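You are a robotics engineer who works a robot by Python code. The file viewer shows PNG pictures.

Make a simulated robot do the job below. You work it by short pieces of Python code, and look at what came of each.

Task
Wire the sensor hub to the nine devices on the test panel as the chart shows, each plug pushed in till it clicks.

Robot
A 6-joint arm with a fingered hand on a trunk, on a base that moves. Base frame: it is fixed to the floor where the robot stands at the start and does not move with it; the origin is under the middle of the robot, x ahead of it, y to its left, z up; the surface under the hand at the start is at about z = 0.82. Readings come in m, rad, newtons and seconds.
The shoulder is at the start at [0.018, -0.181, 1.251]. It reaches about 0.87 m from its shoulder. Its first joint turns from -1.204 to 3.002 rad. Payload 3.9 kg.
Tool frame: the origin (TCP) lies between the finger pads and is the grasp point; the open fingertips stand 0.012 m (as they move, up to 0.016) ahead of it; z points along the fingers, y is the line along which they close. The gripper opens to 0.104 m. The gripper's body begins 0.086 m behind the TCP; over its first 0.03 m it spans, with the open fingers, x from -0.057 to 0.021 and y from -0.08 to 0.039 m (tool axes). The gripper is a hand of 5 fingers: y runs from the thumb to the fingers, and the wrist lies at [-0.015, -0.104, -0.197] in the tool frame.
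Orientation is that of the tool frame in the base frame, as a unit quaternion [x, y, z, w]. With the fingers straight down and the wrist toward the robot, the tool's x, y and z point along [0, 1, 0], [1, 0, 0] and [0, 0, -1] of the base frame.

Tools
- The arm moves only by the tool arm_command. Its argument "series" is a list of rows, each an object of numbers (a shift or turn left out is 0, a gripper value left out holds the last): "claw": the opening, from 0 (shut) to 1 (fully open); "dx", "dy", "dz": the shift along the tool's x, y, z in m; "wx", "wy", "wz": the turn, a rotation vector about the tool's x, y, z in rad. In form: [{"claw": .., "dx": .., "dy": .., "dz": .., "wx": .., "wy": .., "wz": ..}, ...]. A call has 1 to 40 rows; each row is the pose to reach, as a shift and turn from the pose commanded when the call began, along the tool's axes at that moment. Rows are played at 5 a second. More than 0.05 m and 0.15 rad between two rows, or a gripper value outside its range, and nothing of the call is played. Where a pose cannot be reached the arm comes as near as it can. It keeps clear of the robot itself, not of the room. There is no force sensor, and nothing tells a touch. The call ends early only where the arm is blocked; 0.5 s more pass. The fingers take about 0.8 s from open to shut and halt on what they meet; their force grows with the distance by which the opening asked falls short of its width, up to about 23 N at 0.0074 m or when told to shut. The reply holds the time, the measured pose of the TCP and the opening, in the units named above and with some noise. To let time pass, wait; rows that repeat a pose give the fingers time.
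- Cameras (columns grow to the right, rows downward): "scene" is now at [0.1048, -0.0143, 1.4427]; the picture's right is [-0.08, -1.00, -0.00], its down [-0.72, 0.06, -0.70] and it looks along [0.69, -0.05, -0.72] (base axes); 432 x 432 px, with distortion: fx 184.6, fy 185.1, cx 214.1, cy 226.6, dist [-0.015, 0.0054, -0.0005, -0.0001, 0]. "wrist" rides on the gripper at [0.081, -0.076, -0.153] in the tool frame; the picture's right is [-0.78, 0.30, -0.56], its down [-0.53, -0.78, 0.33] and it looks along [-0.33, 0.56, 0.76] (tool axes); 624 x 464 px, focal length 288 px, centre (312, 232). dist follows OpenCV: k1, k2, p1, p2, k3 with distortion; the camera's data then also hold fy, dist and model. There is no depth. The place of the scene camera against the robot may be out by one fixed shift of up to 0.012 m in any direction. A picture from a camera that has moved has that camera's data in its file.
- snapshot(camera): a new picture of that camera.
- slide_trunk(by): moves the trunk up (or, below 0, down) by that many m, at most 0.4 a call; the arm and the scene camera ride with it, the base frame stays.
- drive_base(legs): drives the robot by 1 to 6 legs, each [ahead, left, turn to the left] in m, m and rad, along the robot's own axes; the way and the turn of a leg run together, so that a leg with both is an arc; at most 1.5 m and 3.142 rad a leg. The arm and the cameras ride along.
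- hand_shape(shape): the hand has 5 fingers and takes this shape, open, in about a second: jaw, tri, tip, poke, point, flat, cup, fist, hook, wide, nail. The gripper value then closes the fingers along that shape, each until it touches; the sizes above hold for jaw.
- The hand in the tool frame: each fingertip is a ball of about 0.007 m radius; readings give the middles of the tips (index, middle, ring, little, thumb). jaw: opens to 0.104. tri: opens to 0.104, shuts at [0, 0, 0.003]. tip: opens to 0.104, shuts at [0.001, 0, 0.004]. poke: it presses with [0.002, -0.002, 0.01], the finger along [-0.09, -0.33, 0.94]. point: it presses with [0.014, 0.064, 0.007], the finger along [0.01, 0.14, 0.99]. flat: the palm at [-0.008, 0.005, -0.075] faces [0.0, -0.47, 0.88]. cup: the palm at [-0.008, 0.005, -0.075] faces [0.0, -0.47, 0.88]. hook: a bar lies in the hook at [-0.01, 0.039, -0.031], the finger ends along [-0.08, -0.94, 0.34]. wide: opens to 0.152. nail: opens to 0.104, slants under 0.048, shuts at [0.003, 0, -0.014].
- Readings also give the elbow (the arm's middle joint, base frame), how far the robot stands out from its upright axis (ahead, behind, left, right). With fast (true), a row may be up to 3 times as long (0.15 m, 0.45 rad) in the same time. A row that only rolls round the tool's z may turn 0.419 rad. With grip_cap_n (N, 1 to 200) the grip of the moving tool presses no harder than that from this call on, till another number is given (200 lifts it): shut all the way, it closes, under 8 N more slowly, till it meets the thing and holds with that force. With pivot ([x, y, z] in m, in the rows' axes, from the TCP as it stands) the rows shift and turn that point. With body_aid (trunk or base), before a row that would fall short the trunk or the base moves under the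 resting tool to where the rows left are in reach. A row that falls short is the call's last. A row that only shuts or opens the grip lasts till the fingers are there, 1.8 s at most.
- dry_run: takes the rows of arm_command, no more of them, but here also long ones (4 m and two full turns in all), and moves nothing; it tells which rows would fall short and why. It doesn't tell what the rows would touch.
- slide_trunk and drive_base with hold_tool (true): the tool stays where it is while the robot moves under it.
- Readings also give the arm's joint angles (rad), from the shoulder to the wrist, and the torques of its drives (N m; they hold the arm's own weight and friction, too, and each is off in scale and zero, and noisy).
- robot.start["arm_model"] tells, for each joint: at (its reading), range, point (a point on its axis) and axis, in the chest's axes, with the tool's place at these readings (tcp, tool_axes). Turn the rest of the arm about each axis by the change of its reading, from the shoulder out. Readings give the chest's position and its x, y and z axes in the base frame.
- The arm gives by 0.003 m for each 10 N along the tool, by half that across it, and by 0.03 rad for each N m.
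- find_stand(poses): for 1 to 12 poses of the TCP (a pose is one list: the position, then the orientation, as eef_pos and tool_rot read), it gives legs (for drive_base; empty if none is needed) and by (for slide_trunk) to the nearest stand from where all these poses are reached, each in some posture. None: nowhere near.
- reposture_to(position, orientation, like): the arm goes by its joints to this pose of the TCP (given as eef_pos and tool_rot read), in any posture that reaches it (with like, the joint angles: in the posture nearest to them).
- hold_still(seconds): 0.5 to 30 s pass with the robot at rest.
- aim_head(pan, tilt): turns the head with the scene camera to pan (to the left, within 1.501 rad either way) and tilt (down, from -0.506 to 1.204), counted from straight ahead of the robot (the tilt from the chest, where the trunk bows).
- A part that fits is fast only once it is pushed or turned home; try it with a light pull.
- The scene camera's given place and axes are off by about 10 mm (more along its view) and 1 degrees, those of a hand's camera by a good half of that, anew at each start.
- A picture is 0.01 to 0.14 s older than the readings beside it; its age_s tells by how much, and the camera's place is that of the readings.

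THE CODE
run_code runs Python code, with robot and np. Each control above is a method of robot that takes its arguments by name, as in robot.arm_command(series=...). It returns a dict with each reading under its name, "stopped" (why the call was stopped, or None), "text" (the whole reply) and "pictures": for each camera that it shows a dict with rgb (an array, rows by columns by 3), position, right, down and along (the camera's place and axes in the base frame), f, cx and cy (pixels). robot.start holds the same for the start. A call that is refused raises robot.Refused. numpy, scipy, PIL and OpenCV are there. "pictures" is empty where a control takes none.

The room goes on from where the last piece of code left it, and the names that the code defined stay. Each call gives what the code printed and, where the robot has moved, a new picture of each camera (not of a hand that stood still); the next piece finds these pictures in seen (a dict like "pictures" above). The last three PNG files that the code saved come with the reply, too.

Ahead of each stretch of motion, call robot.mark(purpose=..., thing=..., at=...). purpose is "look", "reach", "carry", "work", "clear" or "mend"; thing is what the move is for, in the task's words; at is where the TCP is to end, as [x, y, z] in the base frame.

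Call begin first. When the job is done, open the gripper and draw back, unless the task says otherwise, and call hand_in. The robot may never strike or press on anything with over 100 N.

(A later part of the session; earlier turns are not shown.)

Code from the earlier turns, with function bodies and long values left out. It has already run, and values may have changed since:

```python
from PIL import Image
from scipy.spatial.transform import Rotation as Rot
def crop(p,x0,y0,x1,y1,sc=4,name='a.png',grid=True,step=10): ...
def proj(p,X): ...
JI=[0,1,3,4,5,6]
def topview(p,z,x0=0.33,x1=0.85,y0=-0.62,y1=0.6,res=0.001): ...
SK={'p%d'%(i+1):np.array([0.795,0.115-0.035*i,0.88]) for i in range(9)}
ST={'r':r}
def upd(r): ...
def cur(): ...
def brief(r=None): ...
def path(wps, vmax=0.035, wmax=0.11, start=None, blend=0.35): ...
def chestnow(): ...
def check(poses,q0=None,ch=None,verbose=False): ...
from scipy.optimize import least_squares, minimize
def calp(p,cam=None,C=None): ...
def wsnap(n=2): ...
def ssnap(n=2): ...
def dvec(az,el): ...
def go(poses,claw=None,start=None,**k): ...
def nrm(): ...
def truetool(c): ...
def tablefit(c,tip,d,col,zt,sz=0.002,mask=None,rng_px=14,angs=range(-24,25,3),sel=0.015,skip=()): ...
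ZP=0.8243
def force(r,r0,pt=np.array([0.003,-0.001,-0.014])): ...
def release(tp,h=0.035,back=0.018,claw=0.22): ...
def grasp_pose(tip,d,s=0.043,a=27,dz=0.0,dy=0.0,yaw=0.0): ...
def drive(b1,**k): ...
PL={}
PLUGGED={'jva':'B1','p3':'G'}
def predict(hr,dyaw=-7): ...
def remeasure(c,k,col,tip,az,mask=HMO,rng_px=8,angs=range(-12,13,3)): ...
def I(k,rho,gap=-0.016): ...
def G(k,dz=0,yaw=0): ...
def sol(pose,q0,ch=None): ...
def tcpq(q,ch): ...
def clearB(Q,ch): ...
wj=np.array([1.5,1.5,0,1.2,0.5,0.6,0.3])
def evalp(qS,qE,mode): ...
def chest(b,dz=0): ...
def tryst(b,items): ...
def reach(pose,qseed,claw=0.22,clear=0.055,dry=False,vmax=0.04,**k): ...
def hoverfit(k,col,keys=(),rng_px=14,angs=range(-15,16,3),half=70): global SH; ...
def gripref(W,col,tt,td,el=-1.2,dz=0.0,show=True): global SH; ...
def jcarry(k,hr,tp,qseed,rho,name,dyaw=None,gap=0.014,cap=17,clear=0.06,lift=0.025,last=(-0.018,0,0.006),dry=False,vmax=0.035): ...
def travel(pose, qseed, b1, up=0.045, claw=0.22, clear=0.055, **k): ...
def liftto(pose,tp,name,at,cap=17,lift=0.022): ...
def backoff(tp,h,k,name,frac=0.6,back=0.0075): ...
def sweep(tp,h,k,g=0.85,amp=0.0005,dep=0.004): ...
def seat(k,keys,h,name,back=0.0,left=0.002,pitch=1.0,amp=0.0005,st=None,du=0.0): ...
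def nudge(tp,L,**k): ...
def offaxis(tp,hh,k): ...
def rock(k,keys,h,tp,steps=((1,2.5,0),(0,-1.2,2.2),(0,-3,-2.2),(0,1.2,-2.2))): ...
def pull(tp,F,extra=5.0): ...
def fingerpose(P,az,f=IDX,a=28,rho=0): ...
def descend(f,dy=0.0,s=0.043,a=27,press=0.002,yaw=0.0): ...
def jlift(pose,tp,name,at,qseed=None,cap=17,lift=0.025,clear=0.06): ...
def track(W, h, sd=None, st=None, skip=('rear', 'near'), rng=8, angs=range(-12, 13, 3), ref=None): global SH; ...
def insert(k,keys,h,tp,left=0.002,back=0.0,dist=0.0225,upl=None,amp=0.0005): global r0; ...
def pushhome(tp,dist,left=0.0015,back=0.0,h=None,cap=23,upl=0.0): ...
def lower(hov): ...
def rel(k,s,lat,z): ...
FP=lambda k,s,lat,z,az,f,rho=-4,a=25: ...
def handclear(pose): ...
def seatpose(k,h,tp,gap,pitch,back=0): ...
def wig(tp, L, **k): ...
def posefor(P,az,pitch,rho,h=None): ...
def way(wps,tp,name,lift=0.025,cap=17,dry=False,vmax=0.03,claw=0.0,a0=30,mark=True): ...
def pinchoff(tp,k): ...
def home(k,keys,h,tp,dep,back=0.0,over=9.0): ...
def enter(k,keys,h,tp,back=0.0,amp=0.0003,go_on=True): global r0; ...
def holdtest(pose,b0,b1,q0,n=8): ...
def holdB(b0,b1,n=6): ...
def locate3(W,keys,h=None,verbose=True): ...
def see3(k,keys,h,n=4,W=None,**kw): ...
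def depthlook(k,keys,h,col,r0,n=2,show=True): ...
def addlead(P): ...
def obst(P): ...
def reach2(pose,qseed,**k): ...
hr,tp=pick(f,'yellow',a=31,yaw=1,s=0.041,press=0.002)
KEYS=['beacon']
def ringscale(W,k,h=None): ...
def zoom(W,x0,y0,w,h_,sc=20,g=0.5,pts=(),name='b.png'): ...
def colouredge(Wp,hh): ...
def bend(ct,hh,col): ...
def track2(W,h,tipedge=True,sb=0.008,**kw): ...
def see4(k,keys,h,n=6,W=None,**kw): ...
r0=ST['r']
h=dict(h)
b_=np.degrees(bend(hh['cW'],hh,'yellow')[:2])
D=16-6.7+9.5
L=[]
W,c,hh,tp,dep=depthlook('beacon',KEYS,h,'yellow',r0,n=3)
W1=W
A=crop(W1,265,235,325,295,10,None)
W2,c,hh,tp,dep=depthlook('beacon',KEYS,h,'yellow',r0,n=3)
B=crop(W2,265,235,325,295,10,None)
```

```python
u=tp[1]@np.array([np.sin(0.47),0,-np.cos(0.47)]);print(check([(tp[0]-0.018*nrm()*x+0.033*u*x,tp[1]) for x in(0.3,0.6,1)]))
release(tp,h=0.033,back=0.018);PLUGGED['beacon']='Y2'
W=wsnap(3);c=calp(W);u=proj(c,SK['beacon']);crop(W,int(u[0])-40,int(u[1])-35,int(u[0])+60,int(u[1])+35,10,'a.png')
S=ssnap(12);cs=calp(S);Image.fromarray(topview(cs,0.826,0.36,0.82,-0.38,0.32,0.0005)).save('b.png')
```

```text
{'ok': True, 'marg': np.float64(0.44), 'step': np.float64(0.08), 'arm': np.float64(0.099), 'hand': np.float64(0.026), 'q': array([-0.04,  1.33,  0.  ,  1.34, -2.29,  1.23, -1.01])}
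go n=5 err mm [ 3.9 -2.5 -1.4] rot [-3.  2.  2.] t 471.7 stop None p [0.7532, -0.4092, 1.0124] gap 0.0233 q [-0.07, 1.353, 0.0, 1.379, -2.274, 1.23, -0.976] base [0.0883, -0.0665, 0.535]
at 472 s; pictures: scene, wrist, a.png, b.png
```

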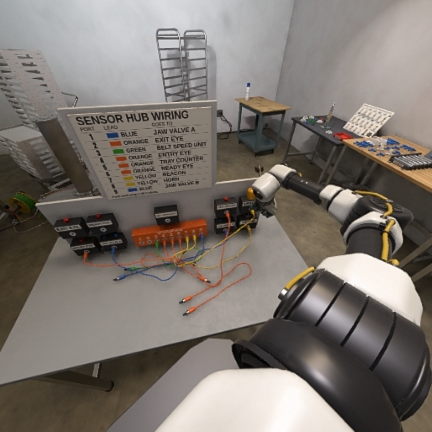

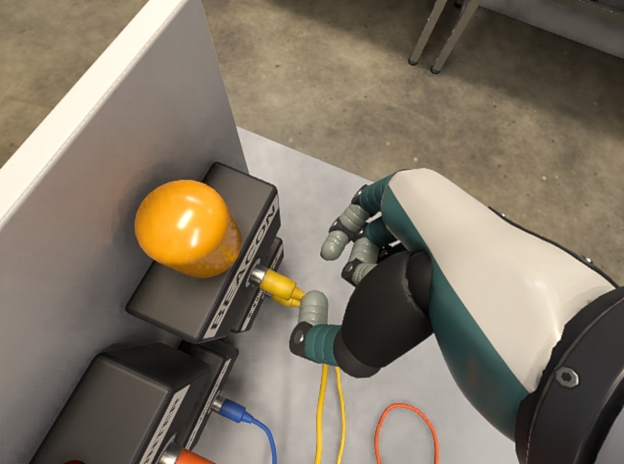

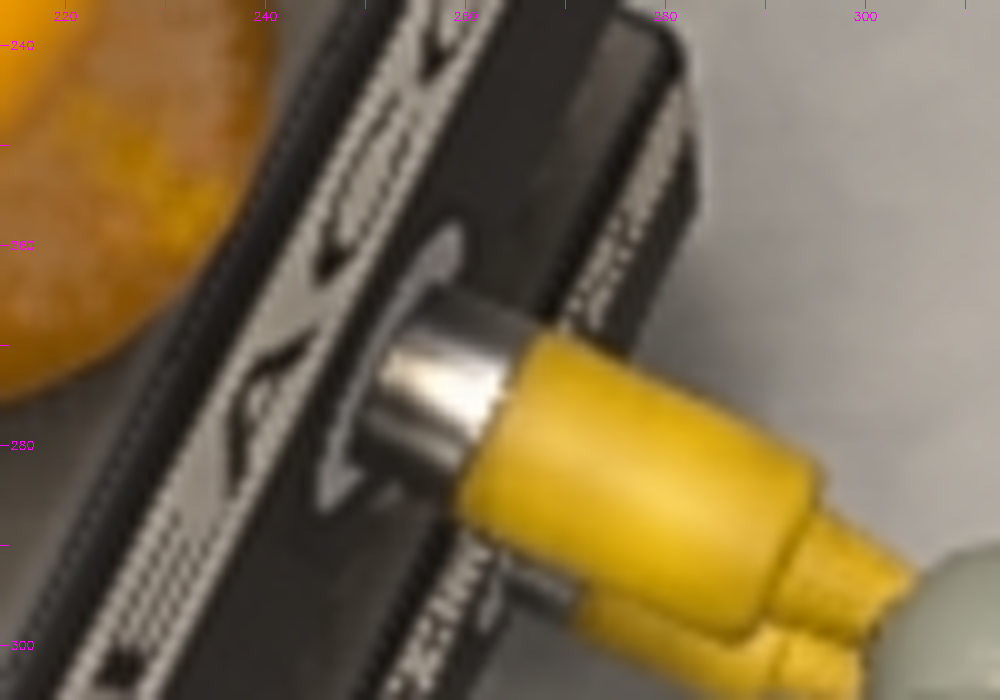

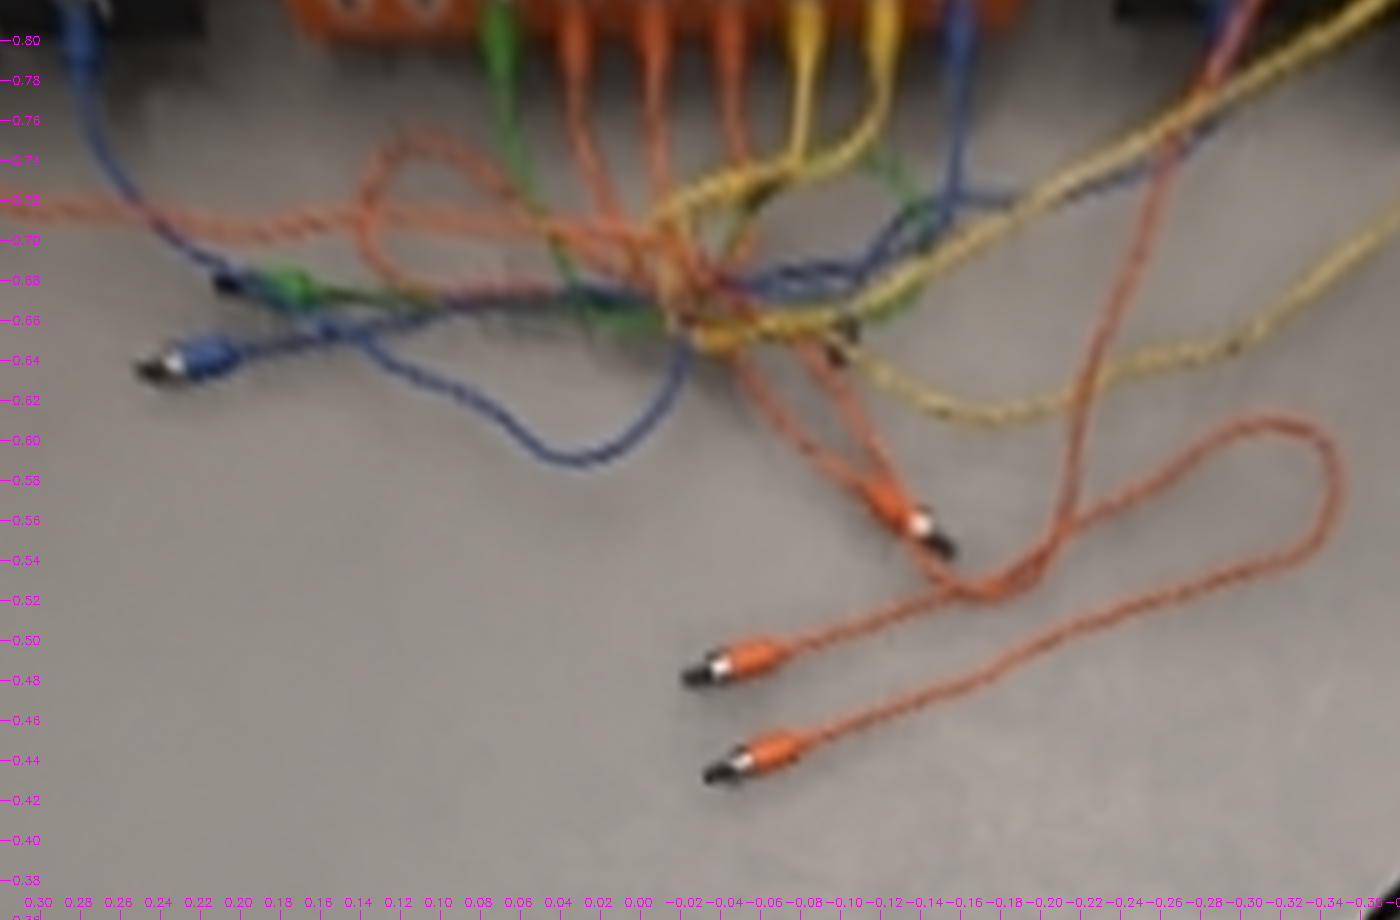

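```python
addlead([(0.75,-0.402,0.987),(0.727,-0.39,0.975),(0.71,-0.33,0.93),(0.69,-0.24,0.885),(0.66,-0.11,0.85)])
PL['Gb']=(np.array([0.678,0.212,ZP]),dvec(np.radians(85),0));PL['B1a']=(np.array([0.633,0.25,ZP]),dvec(np.radians(103),0));PL['OCb']=(np.array([0.543,-0.157,ZP]),dvec(np.radians(-130),0))
PL['OBa']=(np.array([0.48,-0.022,ZP]),dvec(np.radians(105),0));PL['OBb']=(np.array([0.432,-0.033,ZP]),dvec(np.radians(109),0))
qG=np.array([0.2,0.7,0,1.2,0.4,-1.3,0.7]);qU=np.array([0.2,0.7,0,1.3,0.0,-1.3,2.2])
hp=predict(hr,-3);hp['d']=np.array([np.cos(0.45),-0.05,np.sin(0.45)]);hp['d']/=np.linalg.norm(hp['d']);hp['tip']=np.array([0.0025,-0.002,-0.0102])+0.041*hp['d']
for y,hd in((0.22,24),(0.28,24),(0.34,24),(0.22,30),(0.28,30),(0.34,30)):
    tryst(np.array([0.085,y,np.radians(hd)]),[(G('Gb'),qG),(G('Gb',0.1),qG),(G('B1a'),qG),(I('belt',10,0.03),qU),(I('belt',10),qU),(I('p2',-22),qU),(I('p1',-22),qU)])
b1=np.array([0.085,0.28,np.radians(26)]);ch=chest(b1,0.1);qnow=np.array(ST['r']['joint angles'])
rng_=np.random.default_rng(1)
def fcost(qa,qb):
    Q=np.linspace(qa,qb,24);cl,P=clearB(Q,ch);a,b=P[0],P[-1];t=np.clip((P-a)@(b-a)/((b-a)@(b-a)+1e-9),0,1)
    return cl.min(),np.linalg.norm(P-a-t[:,None]*(b-a),axis=1).max(),min(a[2],b[2])-P[:,2].min(),np.linalg.norm(np.diff(P,axis=0),axis=1).sum(),P
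for dz in(0.1,0.14,0.18):
    qb,ok=sol(G('Gb',dz),qG,ch)
    for qa in([-0.15,1.15,0,1.42,-1.54,0.96,0.15],[-0.35,1.3,0,1.6,-2.0,1.0,-0.6],[-0.4,1.2,0,1.7,-1.9,1.0,-0.5]):
        x=fcost(np.array(qa),qb);print(dz,qb.round(2),np.round(x[:4],3),x[4][0].round(2),tcpq(np.array(qa),chestnow())[0].round(2))
```

```text
[0.085 0.22 ] 24 ok m0.41 q2 0.21 cl0.110 | ok m0.68 q2 0.28 cl0.164 | ok m0.54 q2 0.21 cl0.110 | ok m0.32 q2 0.36 cl0.144 | ok m0.42 q2 0.35 cl0.099 | NO m-0.32 q2 0.01 cl0.042 | NO m-0.32 q2 -0.04 cl0.054
[0.085 0.28 ] 24 ok m0.38 q2 0.36 cl0.110 | ok m0.62 q2 0.48 cl0.179 | ok m0.52 q2 0.36 cl0.110 | ok m0.36 q2 0.54 cl0.144 | ok m0.46 q2 0.49 cl0.098 | NO m-0.32 q2 0.09 cl0.062 | NO m-0.32 q2 0.04 cl0.047
[0.085 0.34 ] 24 ok m0.33 q2 0.50 cl0.110 | ok m0.49 q2 0.68 cl0.180 | ok m0.47 q2 0.51 cl0.110 | ok m0.45 q2 0.71 cl0.144 | ok m0.53 q2 0.62 cl0.098 | ok m-0.02 q2 0.18 cl0.057 | ok m-0.13 q2 0.12 cl0.058
[0.085 0.22 ] 30 ok m0.36 q2 0.32 cl0.110 | ok m0.63 q2 0.44 cl0.171 | ok m0.47 q2 0.32 cl0.110 | ok m0.27 q2 0.54 cl0.144 | ok m0.36 q2 0.51 cl0.098 | NO m-0.32 q2 0.09 cl0.063 | NO m-0.32 q2 0.04 cl0.046
[0.085 0.28 ] 30 ok m0.30 q2 0.47 cl0.110 | ok m0.49 q2 0.65 cl0.180 | ok m0.41 q2 0.48 cl0.110 | ok m0.35 q2 0.75 cl0.144 | ok m0.42 q2 0.67 cl0.098 | ok m0.07 q2 0.17 cl0.056 | ok m-0.08 q2 0.12 cl0.059
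[0.085 0.34 ] 30 ok m0.21 q2 0.62 cl0.110 | ok m0.30 q2 0.87 cl0.180 | ok m0.33 q2 0.64 cl0.110 | ok m0.51 q2 0.98 cl0.144 | ok m0.52 q2 0.83 cl0.098 | ok m0.20 q2 0.26 cl0.055 | ok m0.14 q2 0.21 cl0.056
0.1 [-0.05  0.53  0.    1.76  0.49 -0.88  0.83] [0.018 0.154 0.    0.437] [0.69 0.06 0.98] [ 0.71 -0.25  0.98]
0.1 [-0.05  0.53  0.    1.76  0.49 -0.88  0.83] [0.028 0.205 0.    0.567] [0.63 0.02 0.94] [ 0.65 -0.29  0.93]
0.1 [-0.05  0.53  0.    1.76  0.49 -0.88  0.83] [0.037 0.193 0.    0.559] [0.57 0.08 0.91] [ 0.59 -0.23  0.91]
0.14 [-0.05  0.6   0.    1.86  0.51 -0.96  0.91] [0.026 0.171 0.    0.435] [0.69 0.06 0.98] [ 0.71 -0.25  0.98]
0.14 [-0.05  0.6   0.    1.86  0.51 -0.96  0.91] [0.042 0.198 0.    0.568] [0.63 0.02 0.94] [ 0.65 -0.29  0.93]
0.14 [-0.05  0.6   0.    1.86  0.51 -0.96  0.91] [0.049 0.177 0.    0.557] [0.57 0.08 0.91] [ 0.59 -0.23  0.91]
0.18 [-0.04  0.69  0.    1.95  0.55 -1.03  0.99] [0.025 0.18  0.    0.437] [0.69 0.06 0.98] [ 0.71 -0.25  0.98]
0.18 [-0.04  0.69  0.    1.95  0.55 -1.03  0.99] [0.04  0.185 0.    0.571] [0.63 0.02 0.94] [ 0.65 -0.29  0.93]
0.18 [-0.04  0.69  0.    1.95  0.55 -1.03  0.99] [0.047 0.163 0.    0.558] [0.57 0.08 0.91] [ 0.59 -0.23  0.91]
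at 472 s; pictures: none, as the robot has not moved
```

```python
qh,ok=sol(G('Gb',0.06),qG,ch);chn=chestnow()
def unx(x):
    qa=np.zeros(7);qb=np.zeros(7);qa[JI]=x[:6];qb[JI]=x[6:];return qa,qb
def res(x):
    qa,qb=unx(x);Q=np.linspace(qa,qb,20);cl,P=clearB(Q,ch);a,b=P[0],P[-1];t=np.clip((P-a)@(b-a)/((b-a)@(b-a)+1e-9),0,1);dev=np.linalg.norm(P-a-t[:,None]*(b-a),axis=1)
    cl0=clearB(qa[None],chn)[0]
    return np.r_[((qa-qnow)*wj)[JI],((qb-qa)*wj)[JI]*0.6,((qh-qb)*wj)[JI],60*np.maximum(0,0.105-cl),60*np.maximum(0,0.08-cl0),30*np.maximum(0,dev-0.15),30*np.maximum(0,min(a[2],b[2])-P[:,2]-0.02),10*max(0,0.55-qa[5]),10*max(0,qb[5]+0.55),10*max(0,qa[1]-1.35),30*np.maximum(0,0.40-np.linalg.norm(P[:,:2]-b1[:2],axis=1)),1.5*(P[-1]-G('Gb',0.06)[0]),1.5*np.diff(P,axis=0).ravel()]
best=None
for x0 in(np.r_[np.array([-0.15,1.15,0,1.42,-1.54,0.96,0.15])[JI],np.array([-0.27,0.64,0,1.89,-0.84,-0.5,1.49])[JI]],np.r_[np.array([-0.4,1.2,0,1.7,-1.9,1.0,-0.5])[JI],np.array([-0.1,0.7,0,2.0,0.3,-0.9,0.9])[JI]]):
    s=least_squares(res,x0,max_nfev=80);qa,qb=unx(s.x);x=fcost(qa,qb);print('%.2f'%s.cost,qa.round(2),qb.round(2),np.round(x[:4],3),x[4][0].round(2),x[4][-1].round(2),tcpq(qa,chn)[0].round(2))
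    if best is None or s.cost<best[0]: best=(s.cost,qa,qb)
_,qa,qb=best;print(qnow.round(2),qh.round(2));print(fcost(qa,qb)[4].round(2)[::3])
```

```text
0.86 [-0.15  1.14  0.    1.58 -1.71  0.84 -0.09] [-0.27  0.6   0.    1.9  -0.52 -0.55  1.03] [0.104 0.091 0.    0.217] [0.69 0.12 1.01] [0.69 0.12 1.02] [ 0.7  -0.19  1.01]
0.85 [-0.15  1.15  0.    1.61 -1.71  0.84 -0.47] [-0.29  0.65  0.    1.93 -0.38 -0.55  0.84] [0.104 0.104 0.    0.248] [0.69 0.14 1.02] [0.69 0.12 1.02] [ 0.7  -0.17  1.02]
[-0.07  1.35  0.    1.38 -2.27  1.23 -0.98] [-0.03  0.47  0.    1.64  0.49 -0.79  0.75]
[[0.69 0.14 1.02]
 [0.69 0.17 1.05]
 [0.7  0.19 1.09]
 [0.7  0.19 1.11]
 [0.71 0.18 1.12]
 [0.72 0.16 1.11]
 [0.71 0.14 1.09]
 [0.7  0.12 1.05]]
at 472 s; pictures: none, as the robot has not moved
```

```python
robot.mark(purpose='reach',thing='green lead from port 3',at=G('Gb',0.06)[0].tolist())
r=reach2(tcpq(qa,chestnow()),qa,claw=0.22,clear=0.075)
r=drive(b1)
ch=chestnow();qc=np.array(ST['r']['joint angles']);x=fcost(qc,qb);print(np.round(x[:4],3));assert x[0]>0.09
pe,Re=tcpq(qb,ch)
r=upd(robot.reposture_to(position=pe.tolist(),orientation=Rot.from_matrix(Re).as_quat().tolist(),like=qb.tolist()));brief(r)
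if r['stopped']: print(r['text'])
W=wsnap(4);c=locate3(W,['p1','p2','belt','ready','exit']);Image.fromarray(topview(c,0.824,0.5,0.82,-0.1,0.36,0.0004)).save('a.png')
```

```text
plan: short 0.001 len 0.28 z 1.016..1.052
12 {'ok': True, 'marg': np.float64(0.48), 'step': np.float64(0.14), 'arm': np.float64(0.121), 'hand': np.float64(0.047), 'q': array([-0.15,  1.15,  0.  ,  1.61, -1.71,  0.84, -0.47])}
go n=12 err mm [ 1.5  0.4 -1.4] rot [-3.  1. -2.] t 474.7 stop None p [0.6964, -0.1693, 1.0241] gap 0.023 q [-0.155, 1.162, 0.0, 1.625, -1.716, 0.836, -0.442] base [0.0883, -0.0665, 0.535]
drive clear [0.147 0.095] max base x 0.087 tcp ends [0.681 0.131 1.026]
t 477.4 stop None p [0.6874, 0.127, 1.0241] gap 0.023 q [-0.155, 1.162, 0.0, 1.627, -1.716, 0.836, -0.44] base [0.0899, 0.2781, 0.445]
[0.101 0.103 0.    0.25 ]
t 480.8 stop None p [0.6897, 0.1097, 1.0228] gap 0.023 q [-0.274, 0.632, 0.0, 1.95, -0.358, -0.569, 0.799] base [0.0899, 0.2781, 0.445]
rings {'p1': 0.01, 'p2': 0.02, 'ready': 0.06, 'exit': 0.03} e [-2.2  0.8 -2.8  0.6 -1.3 -0.9] sd z 0.4
at 481 s; pictures: scene, wrist, a.png
```

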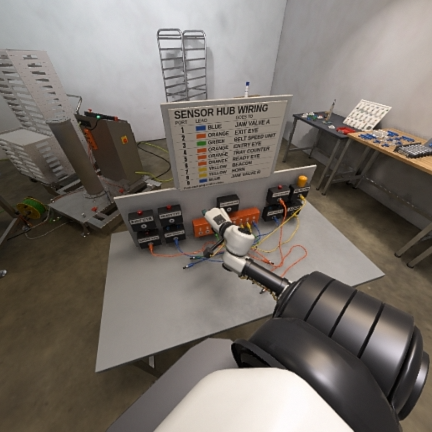

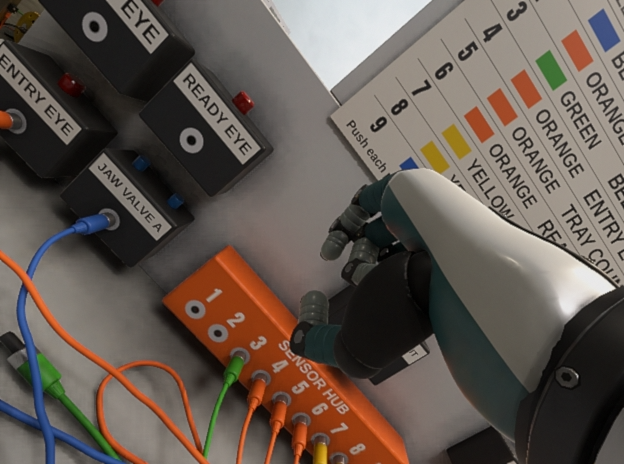

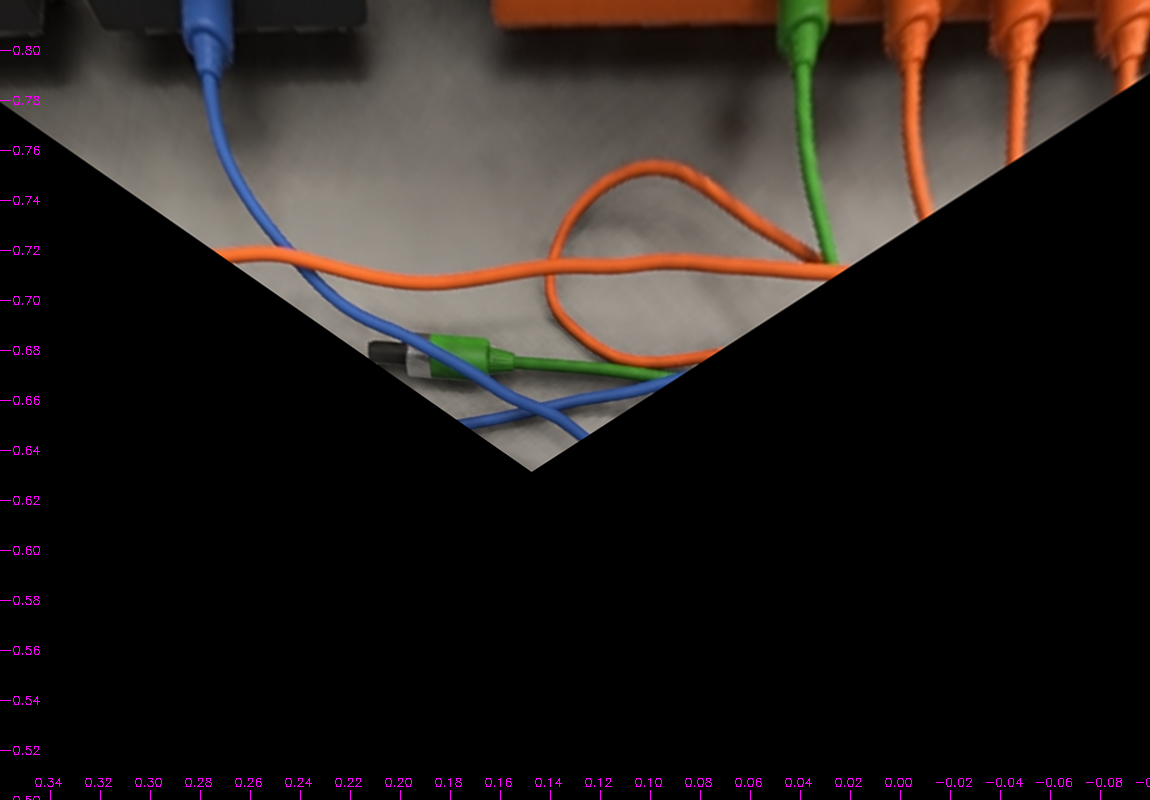

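```python
cA=c;IX=np.array([0.0,0.0446,0.0036])
hov=fingerpose((0.70,0.17,0.883),90,f=IX,a=27,rho=10)
robot.mark(purpose='reach',thing='green lead from port 3',at=hov[0].tolist())
r=reach2(hov,qG,claw=0.72,clear=0.05);IX=np.array(r['fingertips'][0]);print(r['fingertips'])
W=wsnap(4);c=locate3(W,['p1','p2','belt','ready','exit']);cB=c;Image.fromarray(topview(c,0.824,0.5,0.8,0.02,0.36,0.0003)).save('a.png');print(cA['position'],cB['position'])
```

```text
plan: short -0.006 len 0.16 z 0.894..1.026
10 {'ok': True, 'marg': np.float64(0.27), 'step': np.float64(0.12), 'arm': np.float64(0.159), 'hand': np.float64(0.056), 'q': array([ 0.01,  0.54,  0.  ,  1.71,  0.63, -1.08,  0.71])}
go n=10 err mm [0.1 0.7 1. ] rot [2. 4. 1.] t 483.3 stop None p [0.6565, 0.1677, 0.8929] gap 0.0728 q [0.012, 0.527, 0.0, 1.728, 0.611, -1.089, 0.712] base [0.0899, 0.2781, 0.445]
[[-0.0002, 0.0458, 0.0038], [-0.0084, -0.0032, -0.048], [-0.025, -0.0077, -0.0548], [-0.0363, -0.0091, -0.0619], [-0.0003, -0.046, 0.0031]]
rings {'p1': 0.0} e [-0.5  0.5  0.2 -0.3 -0.3  0. ] sd z 1.9
[0.5145 0.1605 1.0756] [0.6058 0.1702 1.074 ]
at 483 s; pictures: scene, wrist, a.png
```

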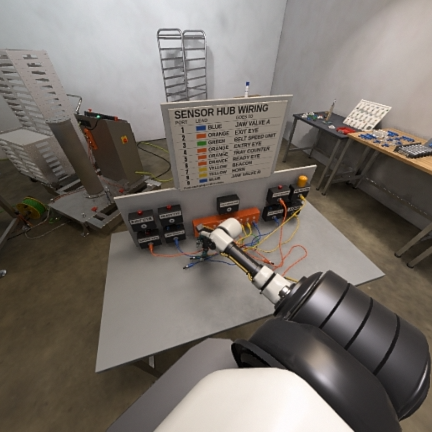

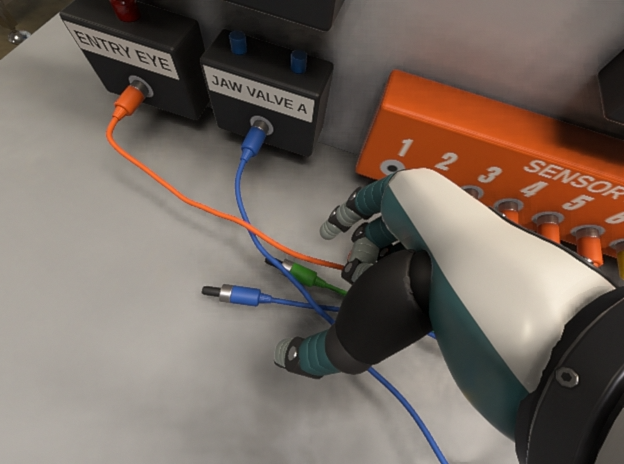

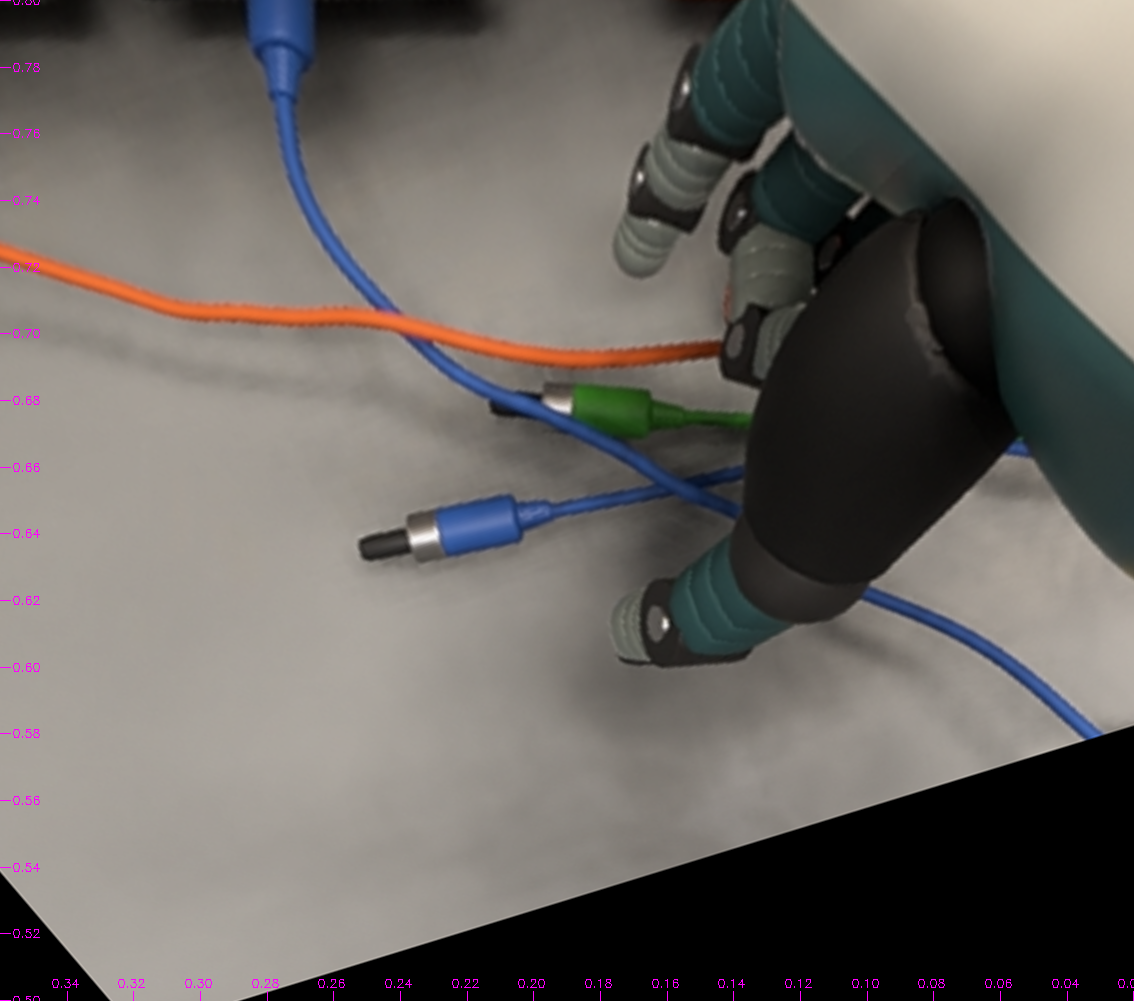

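```python
g=tablefit(c,np.array([0.636,0.251,ZP]),dvec(np.radians(102),0),'blue',ZP,0.01,mask=None,rng_px=5,angs=range(-6,7,3));print(g['sd'][:3])
tp=truetool(c);print(tp[0],cur()[0])
arc=lambda C,r_,a0,a1,n:[(C[0]+r_*np.cos(a),C[1]+r_*np.sin(a)) for a in np.radians(np.linspace(a0,a1,n))]
ZT=0.8312
L1=[(0.675,0.20,0.878,90,20),(0.660,0.217,0.868,91,13),(0.659,0.219,0.853,92,8),(0.660,0.219,0.840,92,6),(0.660,0.219,ZT,92,6)]+[(x,y,ZT,92+i*1.5,6) for i,(x,y) in enumerate(arc((0.67,0),0.219,95.5,119.5,8))]
PP1=[fingerpose(x[:3],x[3],f=IX,a=x[4],rho=9) for x in L1];print(check(PP1))
L2=[(0.585,0.205,0.834,101,6),(0.615,0.222,0.834,98,6),(0.648,0.228,0.833,95,6),(0.672,0.228,ZT,93,5),(0.690,0.225,ZT,92,5),(0.697,0.212,ZT,92,5),(0.697,0.197,ZT,92,5),(0.694,0.186,ZT,92,5)]+[(x,y,ZT,92+i*2,5+i) for i,(x,y) in enumerate(arc((0.667,0.0),0.186,85,110,8))]
PP2=[fingerpose(x[:3],x[3],f=IX,a=x[4],rho=9) for x in L2];print(check(PP1+PP2));print(np.array([handclear(p) for p in PP2]).min(0))
```

```text
plug [0.6349 0.2511 0.8255] z30 0.8260 [101.7  -1. ] n 70 rms 0.19 sc 2796 | in tool mid [11.  -3.3 81.9] [ 0.851 -0.195  0.487]
[0.0902 0.1528 0.5557]
[0.6575 0.1673 0.8928] [0.6565 0.1677 0.8929]
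{'ok': True, 'marg': np.float64(0.52), 'step': np.float64(0.25), 'arm': np.float64(0.145), 'hand': np.float64(0.04), 'q': array([-0.25,  0.2 ,  0.  ,  1.98,  0.13, -1.23,  0.37])}
{'ok': True, 'marg': np.float64(0.51), 'step': np.float64(0.25), 'arm': np.float64(0.145), 'hand': np.float64(0.04), 'q': array([-0.19,  0.41,  0.  ,  1.87,  0.43, -1.13,  0.37])}
[0.168 0.134 0.079 0.04  0.044 0.058 0.076 0.08 ]
at 483 s; pictures: none, as the robot has not moved
```

```python
up1=np.array([0,0,0.001]);ra=ST['r']
PP=[(p+up1,R) for p,R in PP1+PP2[:3]]
robot.mark(purpose='work',thing='blue end, slid clear of the green plug',at=PP1[-1][0].tolist())
r=go(PP,start=tp);print(r['fingertips'][0],force(r,ra)[0])
W=wsnap(4);c=locate3(W,['p1','p2','ready','exit']);tp=truetool(c);print('index',tp[0]+tp[1]@IX);Image.fromarray(topview(c,0.824,0.5,0.8,0.02,0.36,0.0003)).save('a.png')
```

```text
go n=16 err mm [ 1.5 -1.3 -1.3] rot [ 3. -1.  1.] t 487.7 stop None p [0.602, 0.2252, 0.8462] gap 0.0729 q [0.047, 0.098, 0.0, 1.71, -0.005, -1.264, 0.428] base [0.0899, 0.2781, 0.445]
[-0.0002, 0.0458, 0.0038] [-2.2  0.5  2.6]
rings {'p1': 0.1, 'p2': 0.1} e [-0.8 -0.7 -0.5  0.7 -1.4  1.9] sd z 1.3
index [0.6471 0.23   0.8347]
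at 488 s; pictures: scene, wrist, a.png
```

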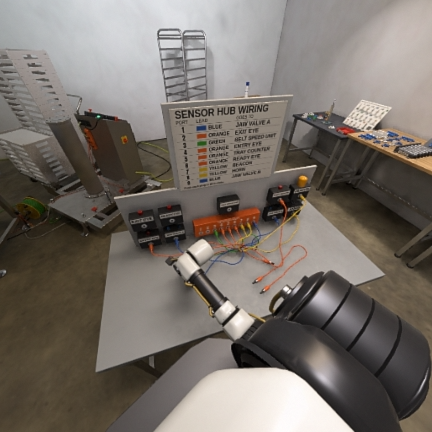

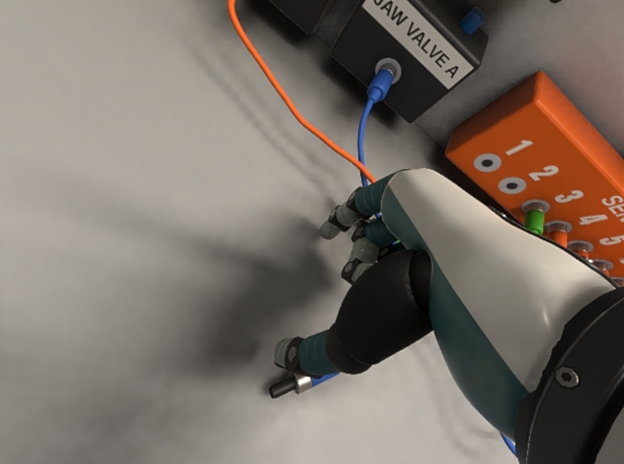

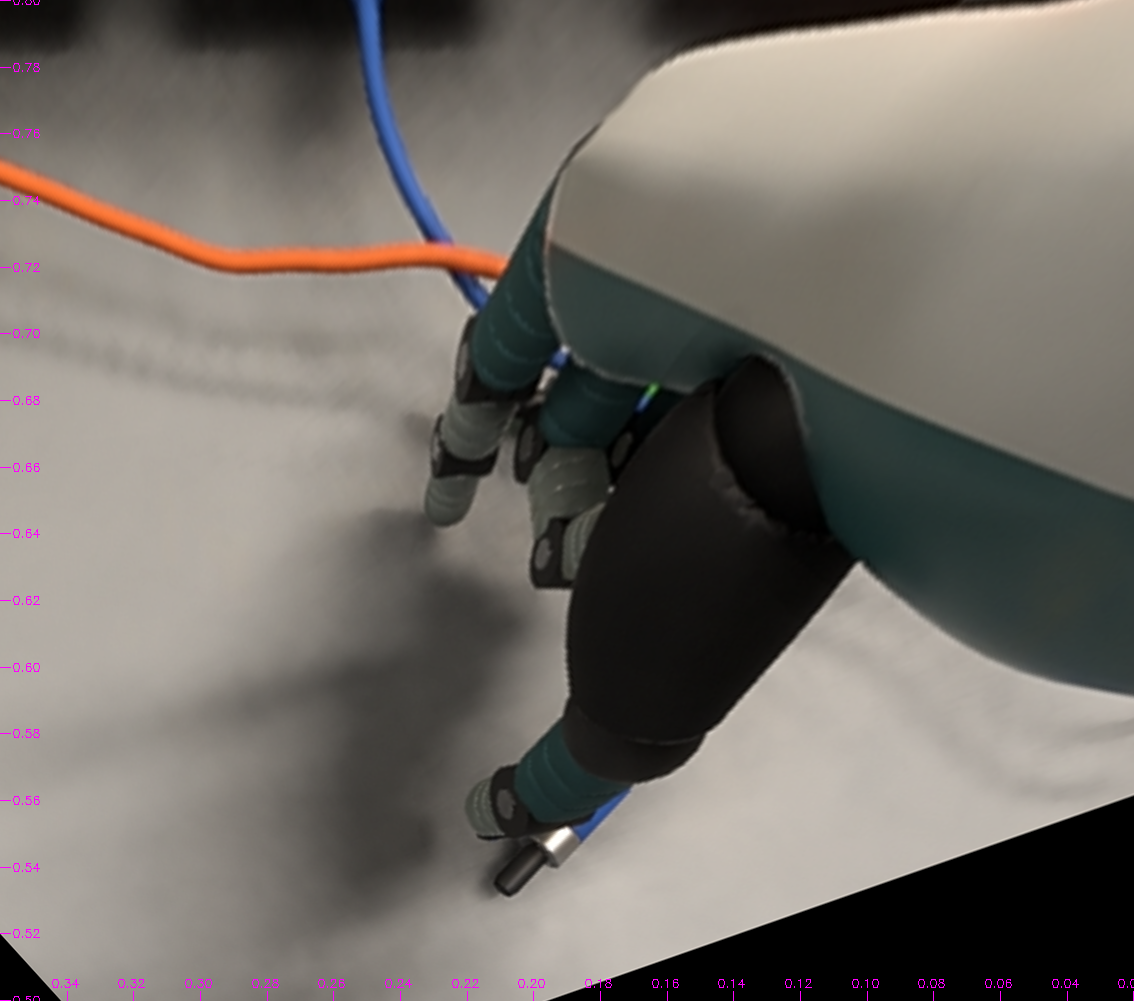

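```python
L2=[(0.670,0.229,ZT,93,5),(0.688,0.226,ZT,92,5),(0.696,0.213,ZT,92,5),(0.696,0.198,ZT,92,5),(0.693,0.186,ZT,92,5)]+[(x,y,ZT,92+i*2,5+i) for i,(x,y) in enumerate(arc((0.667,0.0),0.185,85,106,7))]+[(0.619,0.177,0.838,104,13),(0.624,0.176,0.856,106,18),(0.632,0.172,0.870,108,24)]
PP=[fingerpose(np.array(x[:3])+up1,x[3],f=IX,a=x[4],rho=9) for x in L2];print(check(PP))
robot.mark(purpose='work',thing='green plug, slid out from under the leads',at=PP[-4][0].tolist())
r=go(PP,start=tp);print(r['fingertips'][0],force(r,ra)[0])
W=wsnap(4);c=locate3(W,['p1','p2','ready','exit']);tp=truetool(c);print('index',tp[0]+tp[1]@IX);Image.fromarray(topview(c,0.824,0.48,0.78,0.0,0.34,0.0003)).save('a.png')
S=ssnap(6);Image.fromarray(topview(calp(S),0.826,0.3,0.85,-0.55,0.55,0.001)).save('b.png')
```

```text
{'ok': True, 'marg': np.float64(0.51), 'step': np.float64(0.22), 'arm': np.float64(0.146), 'hand': np.float64(0.041), 'q': array([-0.16,  0.65,  0.  ,  1.85,  0.84, -1.04,  0.43])}
go n=15 err mm [ 1.   1.4 -0.1] rot [ 3.  2. -1.] t 491.1 stop None p [0.5889, 0.1555, 0.8818] gap 0.0746 q [-0.168, 0.648, 0.0, 1.869, 0.817, -1.049, 0.447] base [0.0899, 0.2781, 0.445]
[-0.0002, 0.0458, 0.0038] [-0.4 -0.4 -1.3]
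rings {'p1': 0.02, 'p2': 0.02} e [ 0.3  0.5  0.7 -0.4 -0.2  0.4] sd z 1.1
index [0.6319 0.1695 0.8696]
at 491 s; pictures: scene, wrist, a.png, b.png
```

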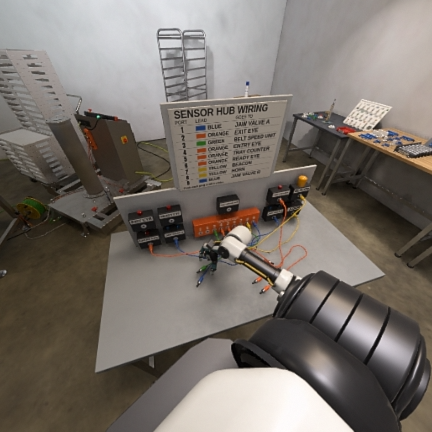

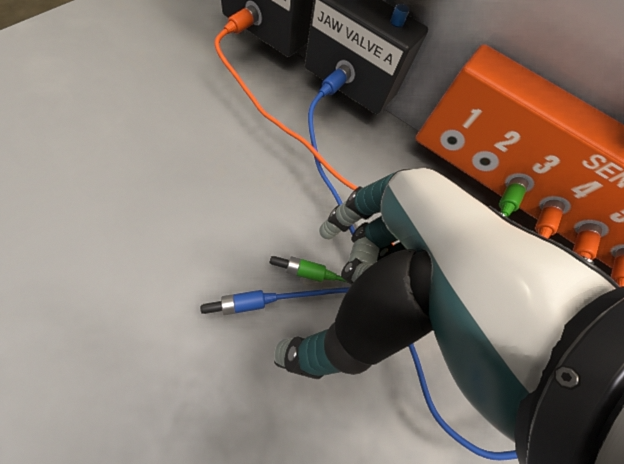

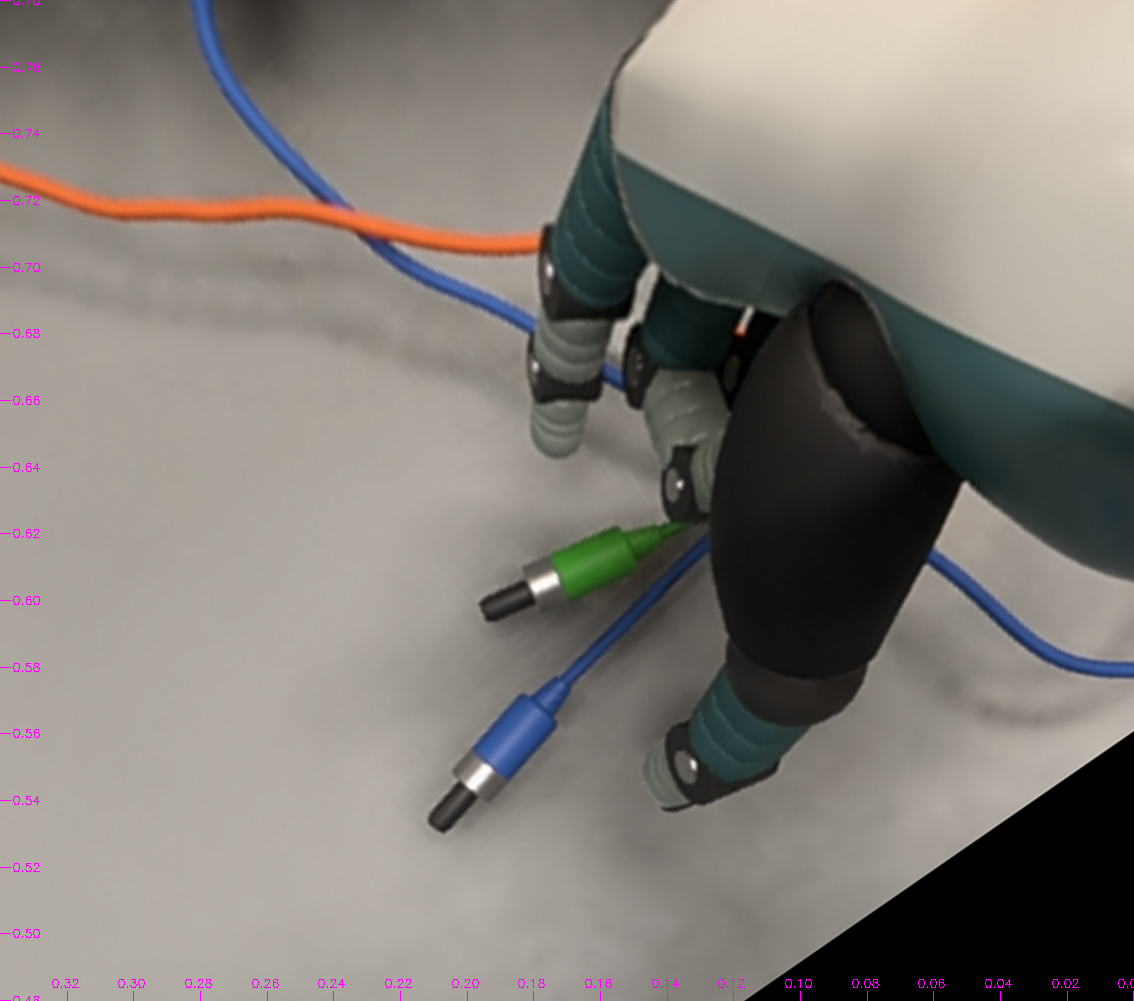

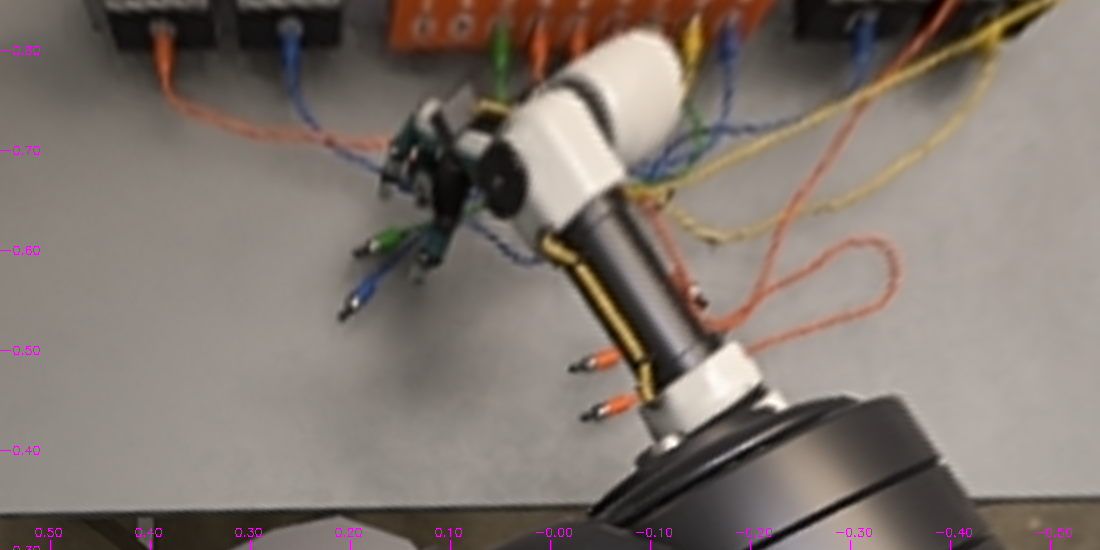

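```python
fg=remeasure(c,'Gb','green',(0.597,0.195),113,mask=None);fb=remeasure(c,'B1a','blue',(0.532,0.209),135,mask=None)
L3=[(0.604,0.187,0.866,111,22),(0.579,0.196,0.856,114,20),(0.573,0.198,0.842,116,20),(0.571,0.196,0.8322,117,20),(0.563,0.188,0.8322,118,20),(0.553,0.177,0.8322,119,20),(0.544,0.166,0.8322,120,20),(0.548,0.169,0.842,120,21),(0.565,0.172,0.858,119,23)]
PP=[fingerpose(x[:3],x[3],f=IX,a=x[4],rho=8) for x in L3]
hov=grasp_pose(*PL['Gb'],s=0.04,a=28,dz=0.036);P2=path([hov],vmax=0.025,wmax=0.1,start=PP[-1]);print(check(PP+P2))
robot.mark(purpose='reach',thing='green lead from port 3',at=hov[0].tolist())
r=go(PP+P2+[P2[-1]],claw=[0.72]*len(PP)+[0.22]*(len(P2)+1),start=tp);print(force(r,ra)[0])
W,c,f=hoverfit('Gb','green');Image.fromarray(topview(c,0.824,0.48,0.72,0.04,0.28,0.00025)).save('b.png')
```

```text
plug [0.5965 0.1955 0.8232] z30 0.8241 [113.7  -1.7] n 63 rms 0.16 sc 2534 | in tool mid [-21.7  31.3  47. ] [ 0.891 -0.094  0.444]
plug [0.532  0.2095 0.8245] z30 0.8250 [138.1  -1.1] n 70 rms 0.16 sc 2767 | in tool mid [ 10.9 -10.1  67.6] [ 0.751 -0.493  0.439]
{'ok': True, 'marg': np.float64(0.54), 'step': np.float64(0.07), 'arm': np.float64(0.15), 'hand': np.float64(0.037), 'q': array([-0.11,  0.62,  0.  ,  1.66,  1.05, -0.85,  0.08])}
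go n=16 err mm [ 0.3 -1.  -2.5] rot [-3.  1.  1.] t 494.8 stop None p [0.6127, 0.1637, 0.853] gap 0.022 q [-0.112, 0.618, 0.0, 1.677, 1.037, -0.86, 0.101] base [0.0899, 0.2781, 0.445]
[-1.  -0.1 -0.2]
rings {'p1': 0.0} e [ 0.6 -0.1 -0.4  0.1  0.4  0.1]
plug [0.6042 0.1981 0.8242] z30 0.8246 [106.2  -0.7] n 50 rms 0.16 sc 2088 | in tool mid [-14.5   0.6  23.1] [0.869 0.133 0.476]
at 495 s; pictures: scene, wrist, a.png, b.png
```

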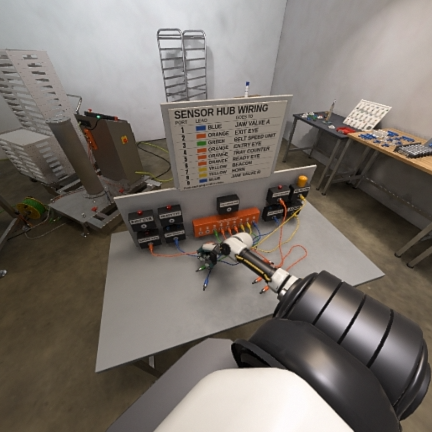

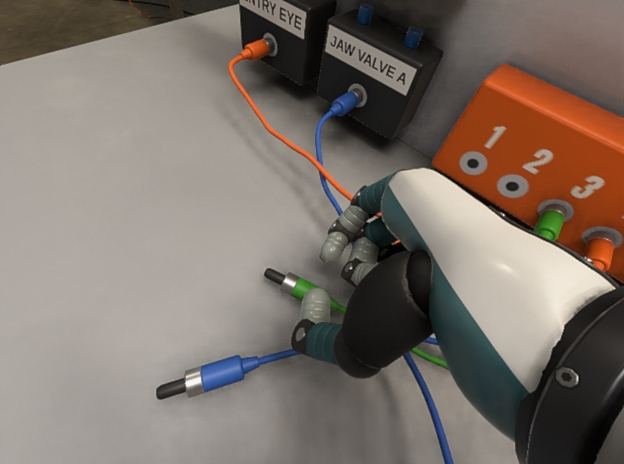

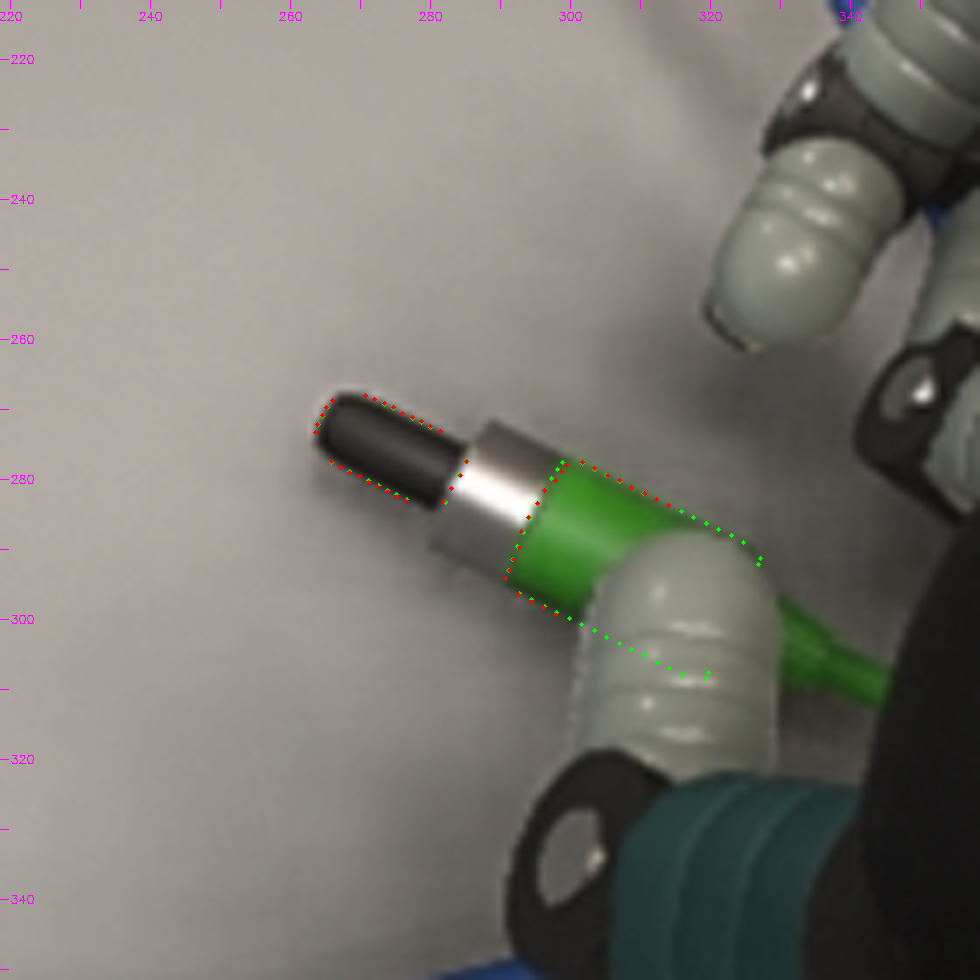

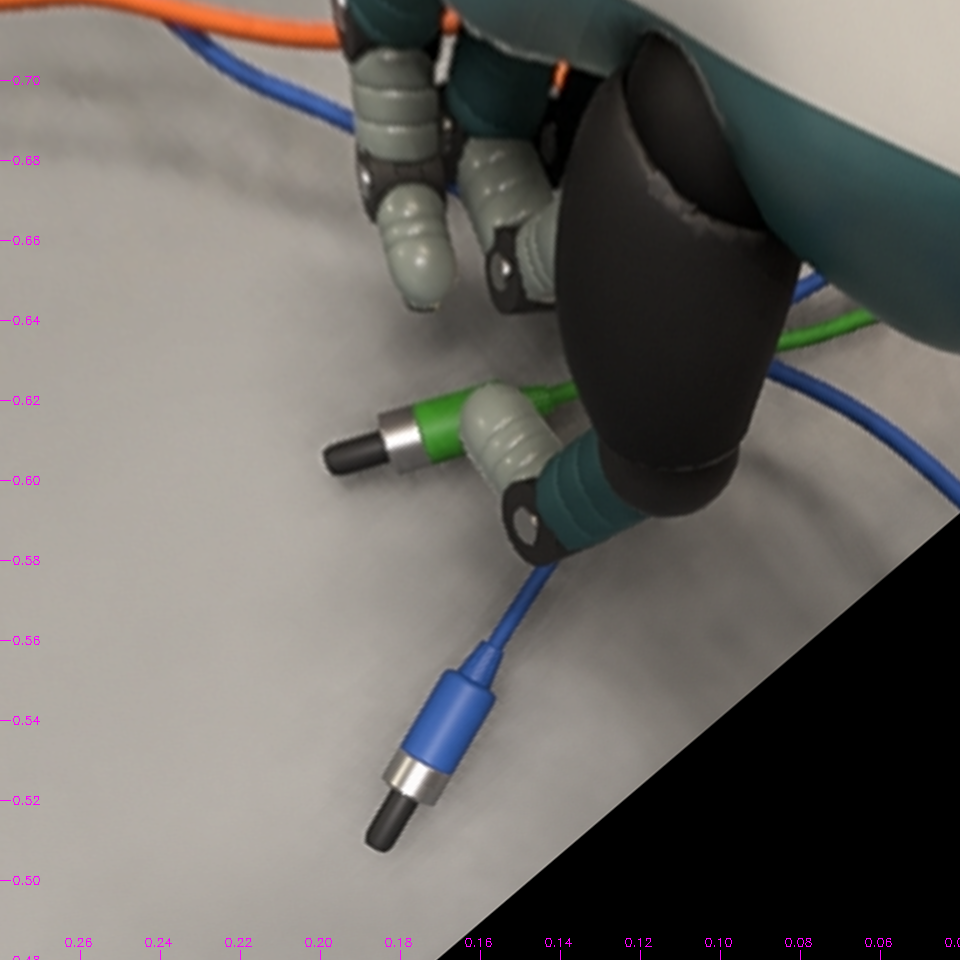

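```python
ra=ST['r'];gp,gR=descend(f,s=0.041,a=29,dy=0.0,yaw=1.5,press=0.002);print('F',force(ST['r'],ra)[0])
W=wsnap(2);c=locate3(W,['p1','p2','ready']);tp=truetool(c);print(tp[0]-gp);crop(W,230,170,430,370,5,'a.png')
```

```text
go n=6 err mm [-0.8 -0.2 -1.9] rot [0. 3. 0.] t 496.2 stop None p [0.6173, 0.163, 0.8148] gap 0.0224 q [-0.099, 0.531, 0.0, 1.569, 0.965, -0.77, 0.11] base [0.0899, 0.2781, 0.445]
  tips [0.0021, 0.0185, -0.0141] [0.0029, -0.019, -0.0148] tq [6.04, 7.94, 0.13, 4.37, -0.42, 0.18, -0.01]
F [ 0.7  1.9 -5.5]
rings {'p1': 0.02, 'p2': 0.02} e [-0.3  0.4 -0.6  0.1 -0.   0.4] sd z 0.8
[ 0.0014  0.0002 -0.001 ]
at 496 s; pictures: scene, wrist, a.png
```

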